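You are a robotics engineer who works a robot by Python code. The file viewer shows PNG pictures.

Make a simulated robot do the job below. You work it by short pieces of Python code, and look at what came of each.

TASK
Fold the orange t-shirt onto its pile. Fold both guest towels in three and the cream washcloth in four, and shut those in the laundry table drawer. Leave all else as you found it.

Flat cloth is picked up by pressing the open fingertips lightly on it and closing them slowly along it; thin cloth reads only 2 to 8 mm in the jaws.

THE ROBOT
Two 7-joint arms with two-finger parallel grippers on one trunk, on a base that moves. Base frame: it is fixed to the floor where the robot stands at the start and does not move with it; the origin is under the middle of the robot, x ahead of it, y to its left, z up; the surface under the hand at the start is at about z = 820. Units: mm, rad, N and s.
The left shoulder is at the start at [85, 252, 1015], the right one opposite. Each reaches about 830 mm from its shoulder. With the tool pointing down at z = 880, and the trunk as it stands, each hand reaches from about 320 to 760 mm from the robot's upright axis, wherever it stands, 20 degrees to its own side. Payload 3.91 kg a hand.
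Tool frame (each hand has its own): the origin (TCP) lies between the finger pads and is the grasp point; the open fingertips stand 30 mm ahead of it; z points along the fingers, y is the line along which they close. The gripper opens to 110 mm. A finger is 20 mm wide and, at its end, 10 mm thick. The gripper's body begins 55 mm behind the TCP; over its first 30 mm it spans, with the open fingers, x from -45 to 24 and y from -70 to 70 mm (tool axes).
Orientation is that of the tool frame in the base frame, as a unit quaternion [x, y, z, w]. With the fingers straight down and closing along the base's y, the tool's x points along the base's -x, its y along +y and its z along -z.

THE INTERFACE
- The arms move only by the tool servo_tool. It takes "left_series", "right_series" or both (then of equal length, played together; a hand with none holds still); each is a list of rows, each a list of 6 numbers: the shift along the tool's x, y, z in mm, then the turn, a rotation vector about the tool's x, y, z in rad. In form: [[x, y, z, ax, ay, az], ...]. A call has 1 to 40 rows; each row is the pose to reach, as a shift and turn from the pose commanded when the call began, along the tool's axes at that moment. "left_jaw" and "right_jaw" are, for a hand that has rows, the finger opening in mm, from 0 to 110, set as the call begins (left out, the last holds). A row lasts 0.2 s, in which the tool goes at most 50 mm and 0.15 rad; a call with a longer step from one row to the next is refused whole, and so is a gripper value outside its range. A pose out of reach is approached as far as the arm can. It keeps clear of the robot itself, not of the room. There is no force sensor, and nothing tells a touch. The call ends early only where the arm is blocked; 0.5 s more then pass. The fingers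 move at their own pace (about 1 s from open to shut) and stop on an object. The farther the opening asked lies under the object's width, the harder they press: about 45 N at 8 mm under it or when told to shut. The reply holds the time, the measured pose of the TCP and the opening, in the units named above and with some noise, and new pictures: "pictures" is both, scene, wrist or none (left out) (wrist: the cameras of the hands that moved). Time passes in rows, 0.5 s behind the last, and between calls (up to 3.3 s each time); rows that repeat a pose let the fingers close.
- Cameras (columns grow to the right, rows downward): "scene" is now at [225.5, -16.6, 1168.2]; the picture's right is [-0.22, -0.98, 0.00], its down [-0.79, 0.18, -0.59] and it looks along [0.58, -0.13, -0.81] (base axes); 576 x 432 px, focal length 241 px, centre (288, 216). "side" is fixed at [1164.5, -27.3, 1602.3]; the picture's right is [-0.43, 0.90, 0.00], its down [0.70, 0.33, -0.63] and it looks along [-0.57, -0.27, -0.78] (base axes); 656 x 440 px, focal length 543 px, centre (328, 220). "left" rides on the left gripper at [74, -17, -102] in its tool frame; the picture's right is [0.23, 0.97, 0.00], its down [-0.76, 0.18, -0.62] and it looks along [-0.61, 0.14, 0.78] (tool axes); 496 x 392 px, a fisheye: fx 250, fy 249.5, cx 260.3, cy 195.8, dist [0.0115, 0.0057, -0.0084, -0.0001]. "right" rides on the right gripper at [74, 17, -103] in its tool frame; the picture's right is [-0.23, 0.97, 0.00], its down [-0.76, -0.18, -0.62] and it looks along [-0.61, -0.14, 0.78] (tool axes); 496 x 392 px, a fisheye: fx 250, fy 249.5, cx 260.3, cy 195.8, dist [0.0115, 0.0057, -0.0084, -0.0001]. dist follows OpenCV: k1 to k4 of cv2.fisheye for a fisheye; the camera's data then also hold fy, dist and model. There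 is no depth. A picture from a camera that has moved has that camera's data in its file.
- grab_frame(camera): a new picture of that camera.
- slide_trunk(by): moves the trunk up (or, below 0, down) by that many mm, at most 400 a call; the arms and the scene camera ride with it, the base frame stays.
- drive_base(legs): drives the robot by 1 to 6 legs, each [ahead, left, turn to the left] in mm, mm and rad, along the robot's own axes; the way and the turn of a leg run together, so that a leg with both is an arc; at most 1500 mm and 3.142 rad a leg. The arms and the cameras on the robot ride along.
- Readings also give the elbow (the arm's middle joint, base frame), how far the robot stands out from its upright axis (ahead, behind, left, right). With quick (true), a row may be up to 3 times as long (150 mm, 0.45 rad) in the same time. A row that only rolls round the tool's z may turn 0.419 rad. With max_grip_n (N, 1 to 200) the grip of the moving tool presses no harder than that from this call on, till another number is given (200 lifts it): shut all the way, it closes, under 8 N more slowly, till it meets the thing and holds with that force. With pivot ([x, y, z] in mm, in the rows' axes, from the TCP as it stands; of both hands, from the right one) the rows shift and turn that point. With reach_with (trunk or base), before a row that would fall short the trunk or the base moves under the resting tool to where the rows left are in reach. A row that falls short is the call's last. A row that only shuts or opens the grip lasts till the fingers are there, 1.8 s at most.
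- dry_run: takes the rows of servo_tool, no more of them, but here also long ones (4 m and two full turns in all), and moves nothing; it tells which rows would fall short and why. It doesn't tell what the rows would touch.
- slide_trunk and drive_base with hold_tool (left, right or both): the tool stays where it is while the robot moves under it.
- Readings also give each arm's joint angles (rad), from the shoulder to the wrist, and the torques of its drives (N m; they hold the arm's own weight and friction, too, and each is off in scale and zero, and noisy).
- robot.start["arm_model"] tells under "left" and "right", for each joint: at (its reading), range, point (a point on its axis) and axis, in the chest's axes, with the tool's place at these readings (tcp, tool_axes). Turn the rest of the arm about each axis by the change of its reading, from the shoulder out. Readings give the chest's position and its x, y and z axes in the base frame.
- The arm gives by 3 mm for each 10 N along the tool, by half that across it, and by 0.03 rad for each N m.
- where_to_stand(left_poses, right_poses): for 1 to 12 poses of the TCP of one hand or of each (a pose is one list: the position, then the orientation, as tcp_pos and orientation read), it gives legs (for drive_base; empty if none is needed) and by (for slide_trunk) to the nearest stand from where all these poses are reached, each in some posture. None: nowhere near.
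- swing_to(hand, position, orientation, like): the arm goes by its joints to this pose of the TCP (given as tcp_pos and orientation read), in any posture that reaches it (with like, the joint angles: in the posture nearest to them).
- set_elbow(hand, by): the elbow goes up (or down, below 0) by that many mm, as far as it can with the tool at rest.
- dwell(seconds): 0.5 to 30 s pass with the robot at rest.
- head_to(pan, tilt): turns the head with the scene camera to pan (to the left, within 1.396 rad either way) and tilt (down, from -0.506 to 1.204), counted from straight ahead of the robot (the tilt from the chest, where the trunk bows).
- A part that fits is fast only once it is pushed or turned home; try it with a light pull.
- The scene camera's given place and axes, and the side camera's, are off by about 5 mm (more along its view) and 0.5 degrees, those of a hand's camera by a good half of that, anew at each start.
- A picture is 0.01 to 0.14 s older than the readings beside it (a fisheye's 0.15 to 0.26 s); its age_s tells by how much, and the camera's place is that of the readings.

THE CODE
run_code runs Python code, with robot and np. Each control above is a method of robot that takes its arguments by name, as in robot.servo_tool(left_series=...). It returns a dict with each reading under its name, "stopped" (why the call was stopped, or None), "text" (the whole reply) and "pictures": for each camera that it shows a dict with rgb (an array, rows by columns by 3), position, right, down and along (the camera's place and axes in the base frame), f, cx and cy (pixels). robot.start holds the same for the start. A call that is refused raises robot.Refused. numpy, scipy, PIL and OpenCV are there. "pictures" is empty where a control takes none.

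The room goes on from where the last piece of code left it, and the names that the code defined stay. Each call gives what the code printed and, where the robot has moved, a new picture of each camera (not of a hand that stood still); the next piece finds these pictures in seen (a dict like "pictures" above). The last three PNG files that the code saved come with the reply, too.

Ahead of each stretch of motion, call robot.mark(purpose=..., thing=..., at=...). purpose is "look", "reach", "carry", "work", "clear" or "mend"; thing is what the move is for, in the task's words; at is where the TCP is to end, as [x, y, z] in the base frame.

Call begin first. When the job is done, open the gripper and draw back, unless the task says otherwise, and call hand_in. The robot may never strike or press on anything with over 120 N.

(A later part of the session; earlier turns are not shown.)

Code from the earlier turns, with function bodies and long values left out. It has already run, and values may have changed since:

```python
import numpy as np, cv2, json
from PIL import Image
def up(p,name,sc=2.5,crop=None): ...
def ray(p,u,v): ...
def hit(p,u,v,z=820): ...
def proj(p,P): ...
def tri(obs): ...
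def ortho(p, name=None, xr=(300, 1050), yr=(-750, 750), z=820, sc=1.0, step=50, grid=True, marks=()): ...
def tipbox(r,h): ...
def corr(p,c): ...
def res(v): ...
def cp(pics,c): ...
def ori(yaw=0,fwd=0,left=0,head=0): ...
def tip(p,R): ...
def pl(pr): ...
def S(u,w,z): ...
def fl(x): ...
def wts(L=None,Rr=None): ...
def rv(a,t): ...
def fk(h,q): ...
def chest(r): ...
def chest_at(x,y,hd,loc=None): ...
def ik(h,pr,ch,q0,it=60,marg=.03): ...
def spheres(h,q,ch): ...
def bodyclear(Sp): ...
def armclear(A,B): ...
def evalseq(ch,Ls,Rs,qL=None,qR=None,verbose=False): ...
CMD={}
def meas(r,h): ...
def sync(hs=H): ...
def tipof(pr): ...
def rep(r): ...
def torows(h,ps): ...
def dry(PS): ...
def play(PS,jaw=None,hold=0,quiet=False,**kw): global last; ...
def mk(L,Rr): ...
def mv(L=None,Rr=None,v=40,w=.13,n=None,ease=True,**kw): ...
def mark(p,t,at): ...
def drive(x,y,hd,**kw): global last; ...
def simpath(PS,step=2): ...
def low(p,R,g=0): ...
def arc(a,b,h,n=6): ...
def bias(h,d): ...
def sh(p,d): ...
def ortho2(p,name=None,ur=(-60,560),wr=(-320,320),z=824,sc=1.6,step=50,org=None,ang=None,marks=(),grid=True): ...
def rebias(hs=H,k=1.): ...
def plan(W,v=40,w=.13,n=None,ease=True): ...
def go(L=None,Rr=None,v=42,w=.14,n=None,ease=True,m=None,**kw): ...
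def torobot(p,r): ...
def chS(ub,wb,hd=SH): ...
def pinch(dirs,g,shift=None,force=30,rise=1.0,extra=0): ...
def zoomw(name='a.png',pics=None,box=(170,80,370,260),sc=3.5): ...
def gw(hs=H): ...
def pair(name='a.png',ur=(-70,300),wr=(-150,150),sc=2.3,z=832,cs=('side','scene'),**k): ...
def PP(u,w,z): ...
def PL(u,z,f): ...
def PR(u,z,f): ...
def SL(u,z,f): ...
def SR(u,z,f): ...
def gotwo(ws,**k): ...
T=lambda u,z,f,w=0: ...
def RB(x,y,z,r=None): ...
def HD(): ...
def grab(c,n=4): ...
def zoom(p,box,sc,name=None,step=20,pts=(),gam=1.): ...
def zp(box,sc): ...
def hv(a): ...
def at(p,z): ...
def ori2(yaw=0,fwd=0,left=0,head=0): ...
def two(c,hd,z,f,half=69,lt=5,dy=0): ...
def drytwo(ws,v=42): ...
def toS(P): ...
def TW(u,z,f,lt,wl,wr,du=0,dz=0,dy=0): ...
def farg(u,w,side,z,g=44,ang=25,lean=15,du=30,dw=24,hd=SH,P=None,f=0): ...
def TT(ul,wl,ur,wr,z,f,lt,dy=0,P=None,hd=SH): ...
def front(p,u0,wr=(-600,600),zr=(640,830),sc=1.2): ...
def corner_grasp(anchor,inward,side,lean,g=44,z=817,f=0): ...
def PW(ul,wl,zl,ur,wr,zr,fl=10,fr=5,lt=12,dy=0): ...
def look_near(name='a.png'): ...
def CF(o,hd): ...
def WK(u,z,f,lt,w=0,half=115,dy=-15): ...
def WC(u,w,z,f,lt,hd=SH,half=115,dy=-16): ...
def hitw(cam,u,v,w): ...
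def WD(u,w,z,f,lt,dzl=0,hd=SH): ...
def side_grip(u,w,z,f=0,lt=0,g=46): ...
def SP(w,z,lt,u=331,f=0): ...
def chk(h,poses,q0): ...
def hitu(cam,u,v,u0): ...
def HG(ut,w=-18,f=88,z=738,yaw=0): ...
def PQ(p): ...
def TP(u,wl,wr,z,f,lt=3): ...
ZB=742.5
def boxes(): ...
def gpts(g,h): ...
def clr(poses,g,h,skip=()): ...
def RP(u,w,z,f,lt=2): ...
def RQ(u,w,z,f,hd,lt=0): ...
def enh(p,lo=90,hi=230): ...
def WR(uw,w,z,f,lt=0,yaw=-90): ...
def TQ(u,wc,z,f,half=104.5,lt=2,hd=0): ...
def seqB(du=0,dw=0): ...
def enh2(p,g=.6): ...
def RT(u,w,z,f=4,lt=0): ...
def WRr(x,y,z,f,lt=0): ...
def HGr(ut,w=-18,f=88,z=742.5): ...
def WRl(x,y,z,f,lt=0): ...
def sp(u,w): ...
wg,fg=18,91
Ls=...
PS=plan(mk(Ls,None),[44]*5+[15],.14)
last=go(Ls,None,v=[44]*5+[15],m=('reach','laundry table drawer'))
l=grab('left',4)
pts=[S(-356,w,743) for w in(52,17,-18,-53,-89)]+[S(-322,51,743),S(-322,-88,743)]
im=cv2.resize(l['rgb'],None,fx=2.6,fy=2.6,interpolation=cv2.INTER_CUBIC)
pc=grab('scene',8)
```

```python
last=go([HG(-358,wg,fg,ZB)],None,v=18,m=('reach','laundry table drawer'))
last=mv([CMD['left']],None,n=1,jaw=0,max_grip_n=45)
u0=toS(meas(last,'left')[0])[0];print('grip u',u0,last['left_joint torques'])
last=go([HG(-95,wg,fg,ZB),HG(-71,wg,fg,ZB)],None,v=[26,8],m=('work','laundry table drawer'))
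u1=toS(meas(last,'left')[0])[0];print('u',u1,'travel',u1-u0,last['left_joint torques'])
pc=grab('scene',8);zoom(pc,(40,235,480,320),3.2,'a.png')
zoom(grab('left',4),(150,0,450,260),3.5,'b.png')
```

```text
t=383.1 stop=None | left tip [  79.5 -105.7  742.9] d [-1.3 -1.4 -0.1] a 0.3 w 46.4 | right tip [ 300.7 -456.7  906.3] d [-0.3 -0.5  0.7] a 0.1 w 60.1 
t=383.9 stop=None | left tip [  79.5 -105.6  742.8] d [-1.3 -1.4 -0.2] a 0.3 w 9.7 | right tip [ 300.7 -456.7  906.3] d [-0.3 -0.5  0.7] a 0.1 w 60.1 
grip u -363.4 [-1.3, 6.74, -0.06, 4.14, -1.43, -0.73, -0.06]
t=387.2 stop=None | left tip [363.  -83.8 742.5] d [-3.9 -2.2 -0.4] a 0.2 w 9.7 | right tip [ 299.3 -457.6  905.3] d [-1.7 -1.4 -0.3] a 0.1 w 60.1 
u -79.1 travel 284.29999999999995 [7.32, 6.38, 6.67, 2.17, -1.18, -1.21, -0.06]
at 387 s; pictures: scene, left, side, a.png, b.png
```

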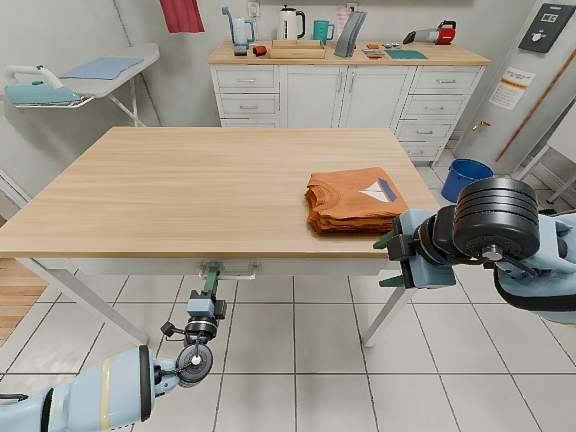

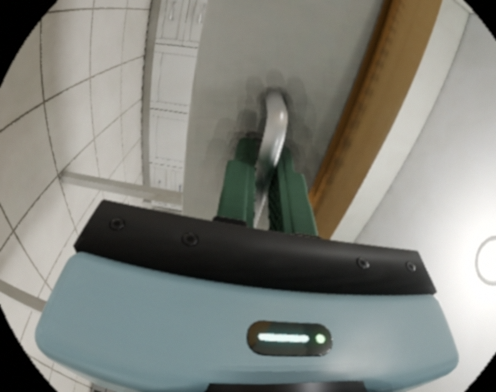

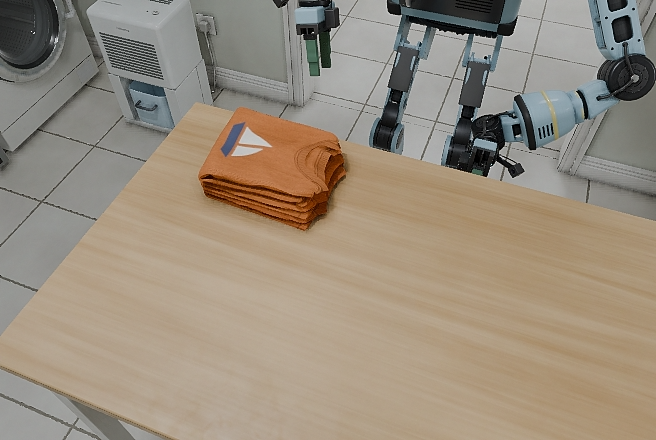

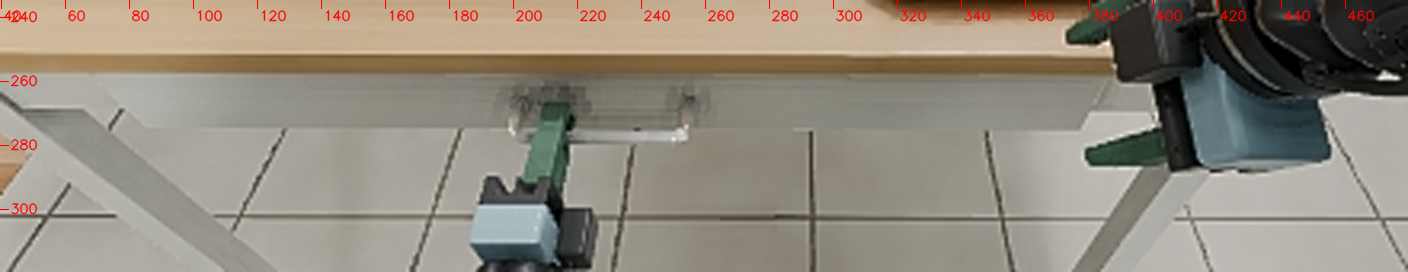

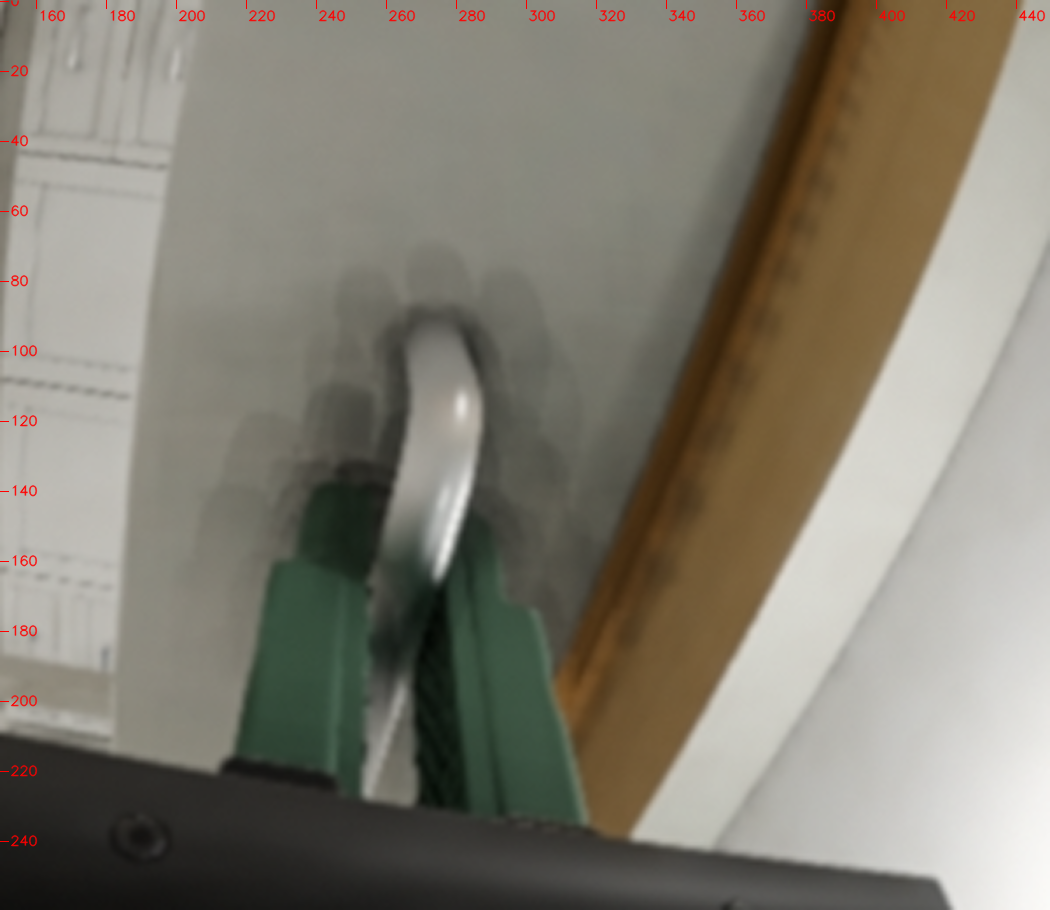

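```python
last=go([HG(-65.5,wg,fg,ZB)],None,n=2,m=('work','laundry table drawer'))
u2=toS(meas(last,'left')[0])[0];print('u',u2,'travel',u2-u0,last['left_joint torques'])
```

```text
t=387.8 stop=None | left tip [363.  -83.8 742.5] d [-9.4 -2.6 -0.4] a 0.2 w 9.7 | right tip [ 300.4 -457.   908. ] d [-0.7 -0.9  2.3] a 0.2 w 60.1 
u -79.1 travel 284.29999999999995 [9.36, 4.42, 7.62, -0.33, -0.4, 0.0, 0.03]
at 388 s; pictures: scene, side
```

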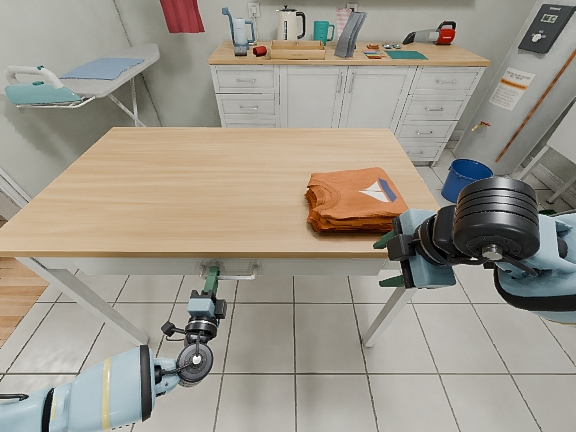

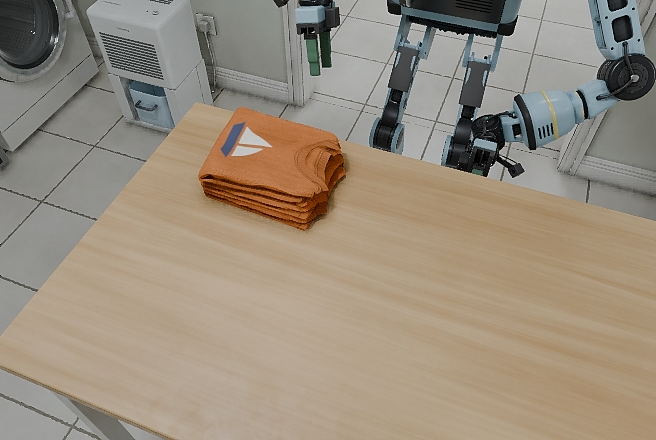

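```python
mark('clear','laundry table drawer',HG(-215,50,88,750)[0])
p=HG(-73.5,wg,fg,ZB)
PS=plan(mk([HG(-125,wg,fg,ZB),HG(-215,50,88,750)],None),34,.14);PS={'left':[p,p]+[a for a in PS['left'] if toS(a[0])[0]<-80]}
r_=robot.dry_run(left_series=torows('left',PS['left']));assert 'every row' in r_['text'],r_['text']
last=play(PS,jaw=70)
pc=grab('scene',8);l=grab('left',6);ps=grab('side',6)
zoom(pc,(40,150,480,320),3.2,'a.png');zoom(l,(120,0,450,260),3.2,'b.png');zoom(ps,(180,90,370,250),6,'c.png')
```

```text
t=389.8 stop=None | left tip [219.  -62.6 749.3] d [-1.9 -1.5  0.3] a 0.1 w 70.3 | right tip [ 301.9 -457.6  905.5] d [ 0.8 -1.5 -0.1] a 0.2 w 60.1
at 390 s; pictures: scene, left, side, a.png, b.png, c.png
```

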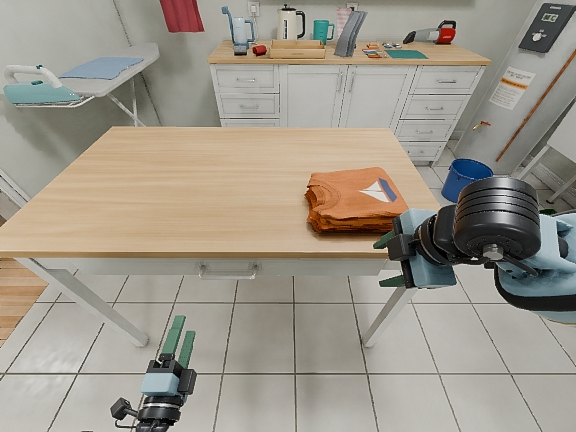

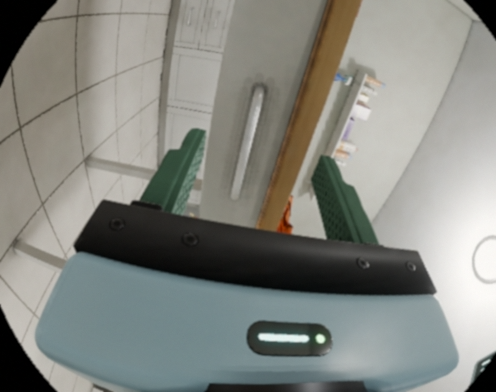

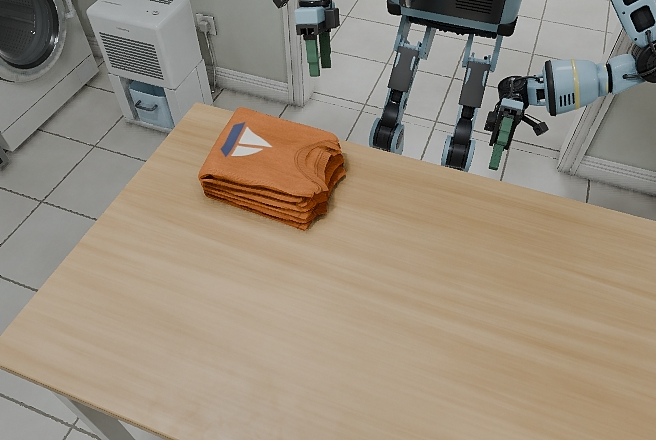

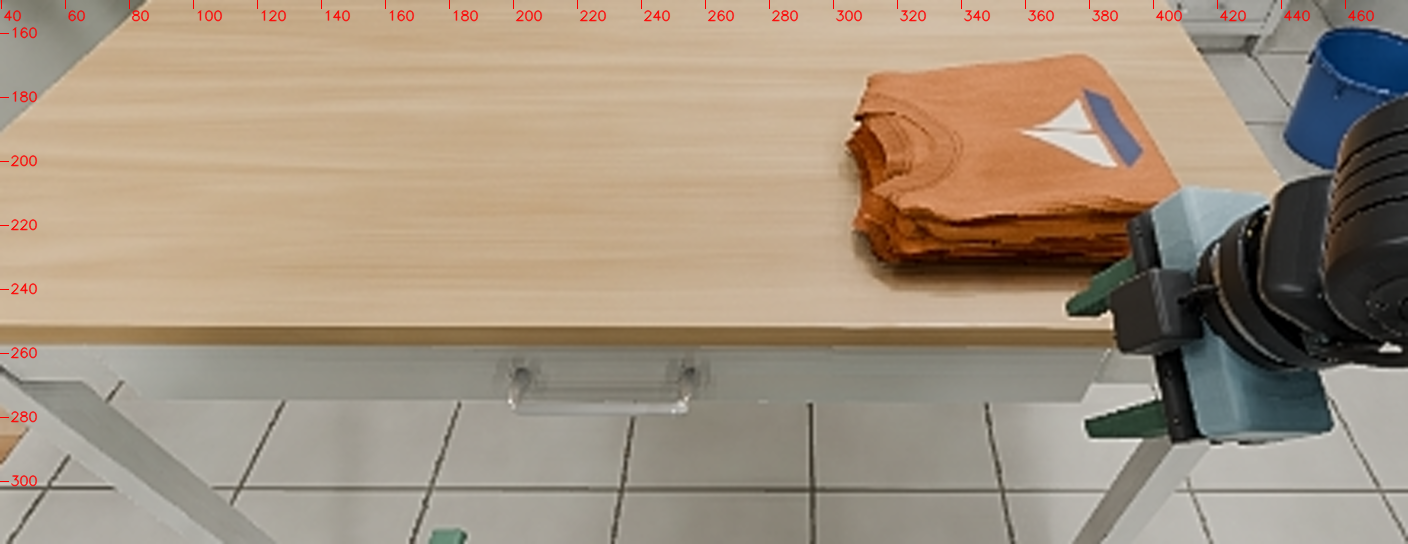

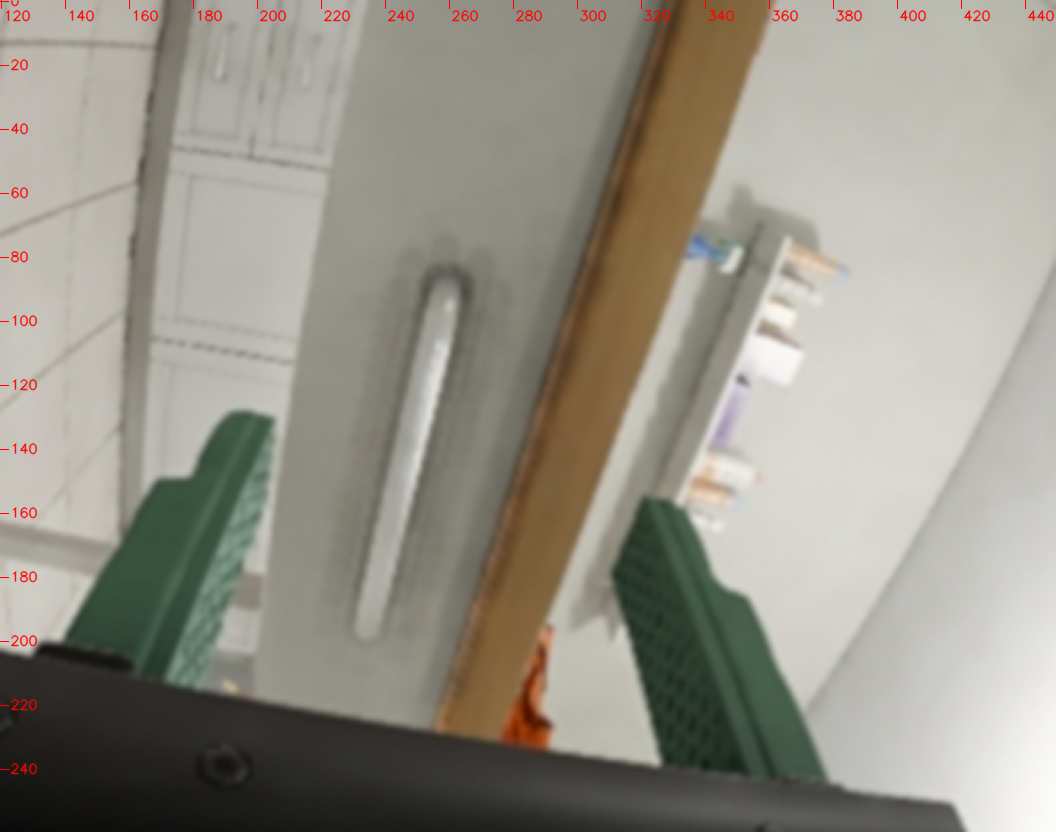

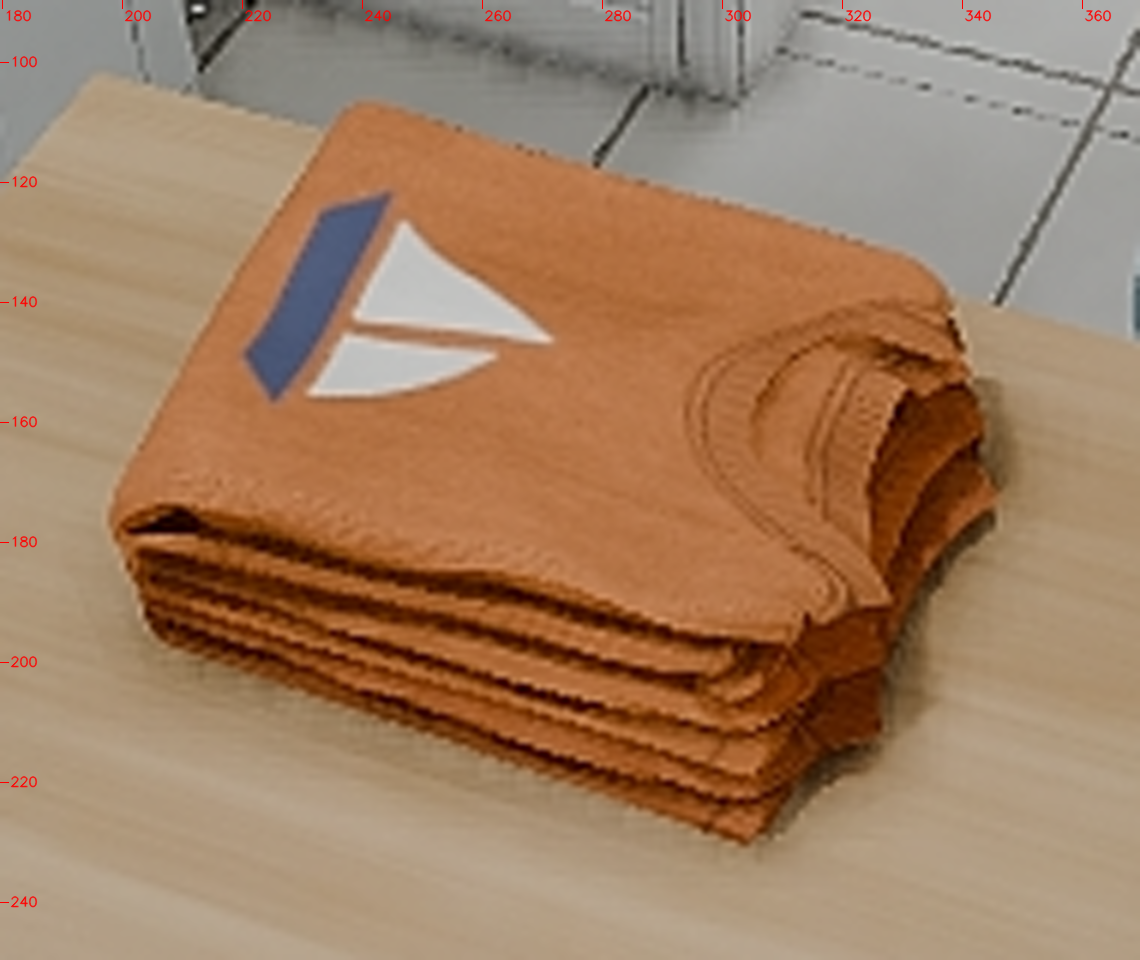

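```python
r=grab('right',6)
for nm,obs in [('root L',[(pc,202.5,266.5),(l,259,87)]),('corner R',[(pc,254,277.5),(l,234,198)])]:
    t=tri(obs);print(nm,toS(t[0]).round(1),t[1])
print('front bottom edge u at z=696:',toS(hit(pc,300,275,696)).round(1),' before opening: root L (-38.9,51.3), corner R (-71.9,-90.2), front -39')
print(last['left_width'],last['right_width'])
```

```text
root L [-39.9  52.5 741.3] [1.2, 1.2]
corner R [-72.1 -87.6 742.1] [1.6, 1.6]
front bottom edge u at z=696: [ -38.8 -210.1  696. ]  before opening: root L (-38.9,51.3), corner R (-71.9,-90.2), front -39
70.3 60.1
at 390 s; pictures: none, as the robot has not moved
```

Request:
hand_in()

```text
Handed in.
```

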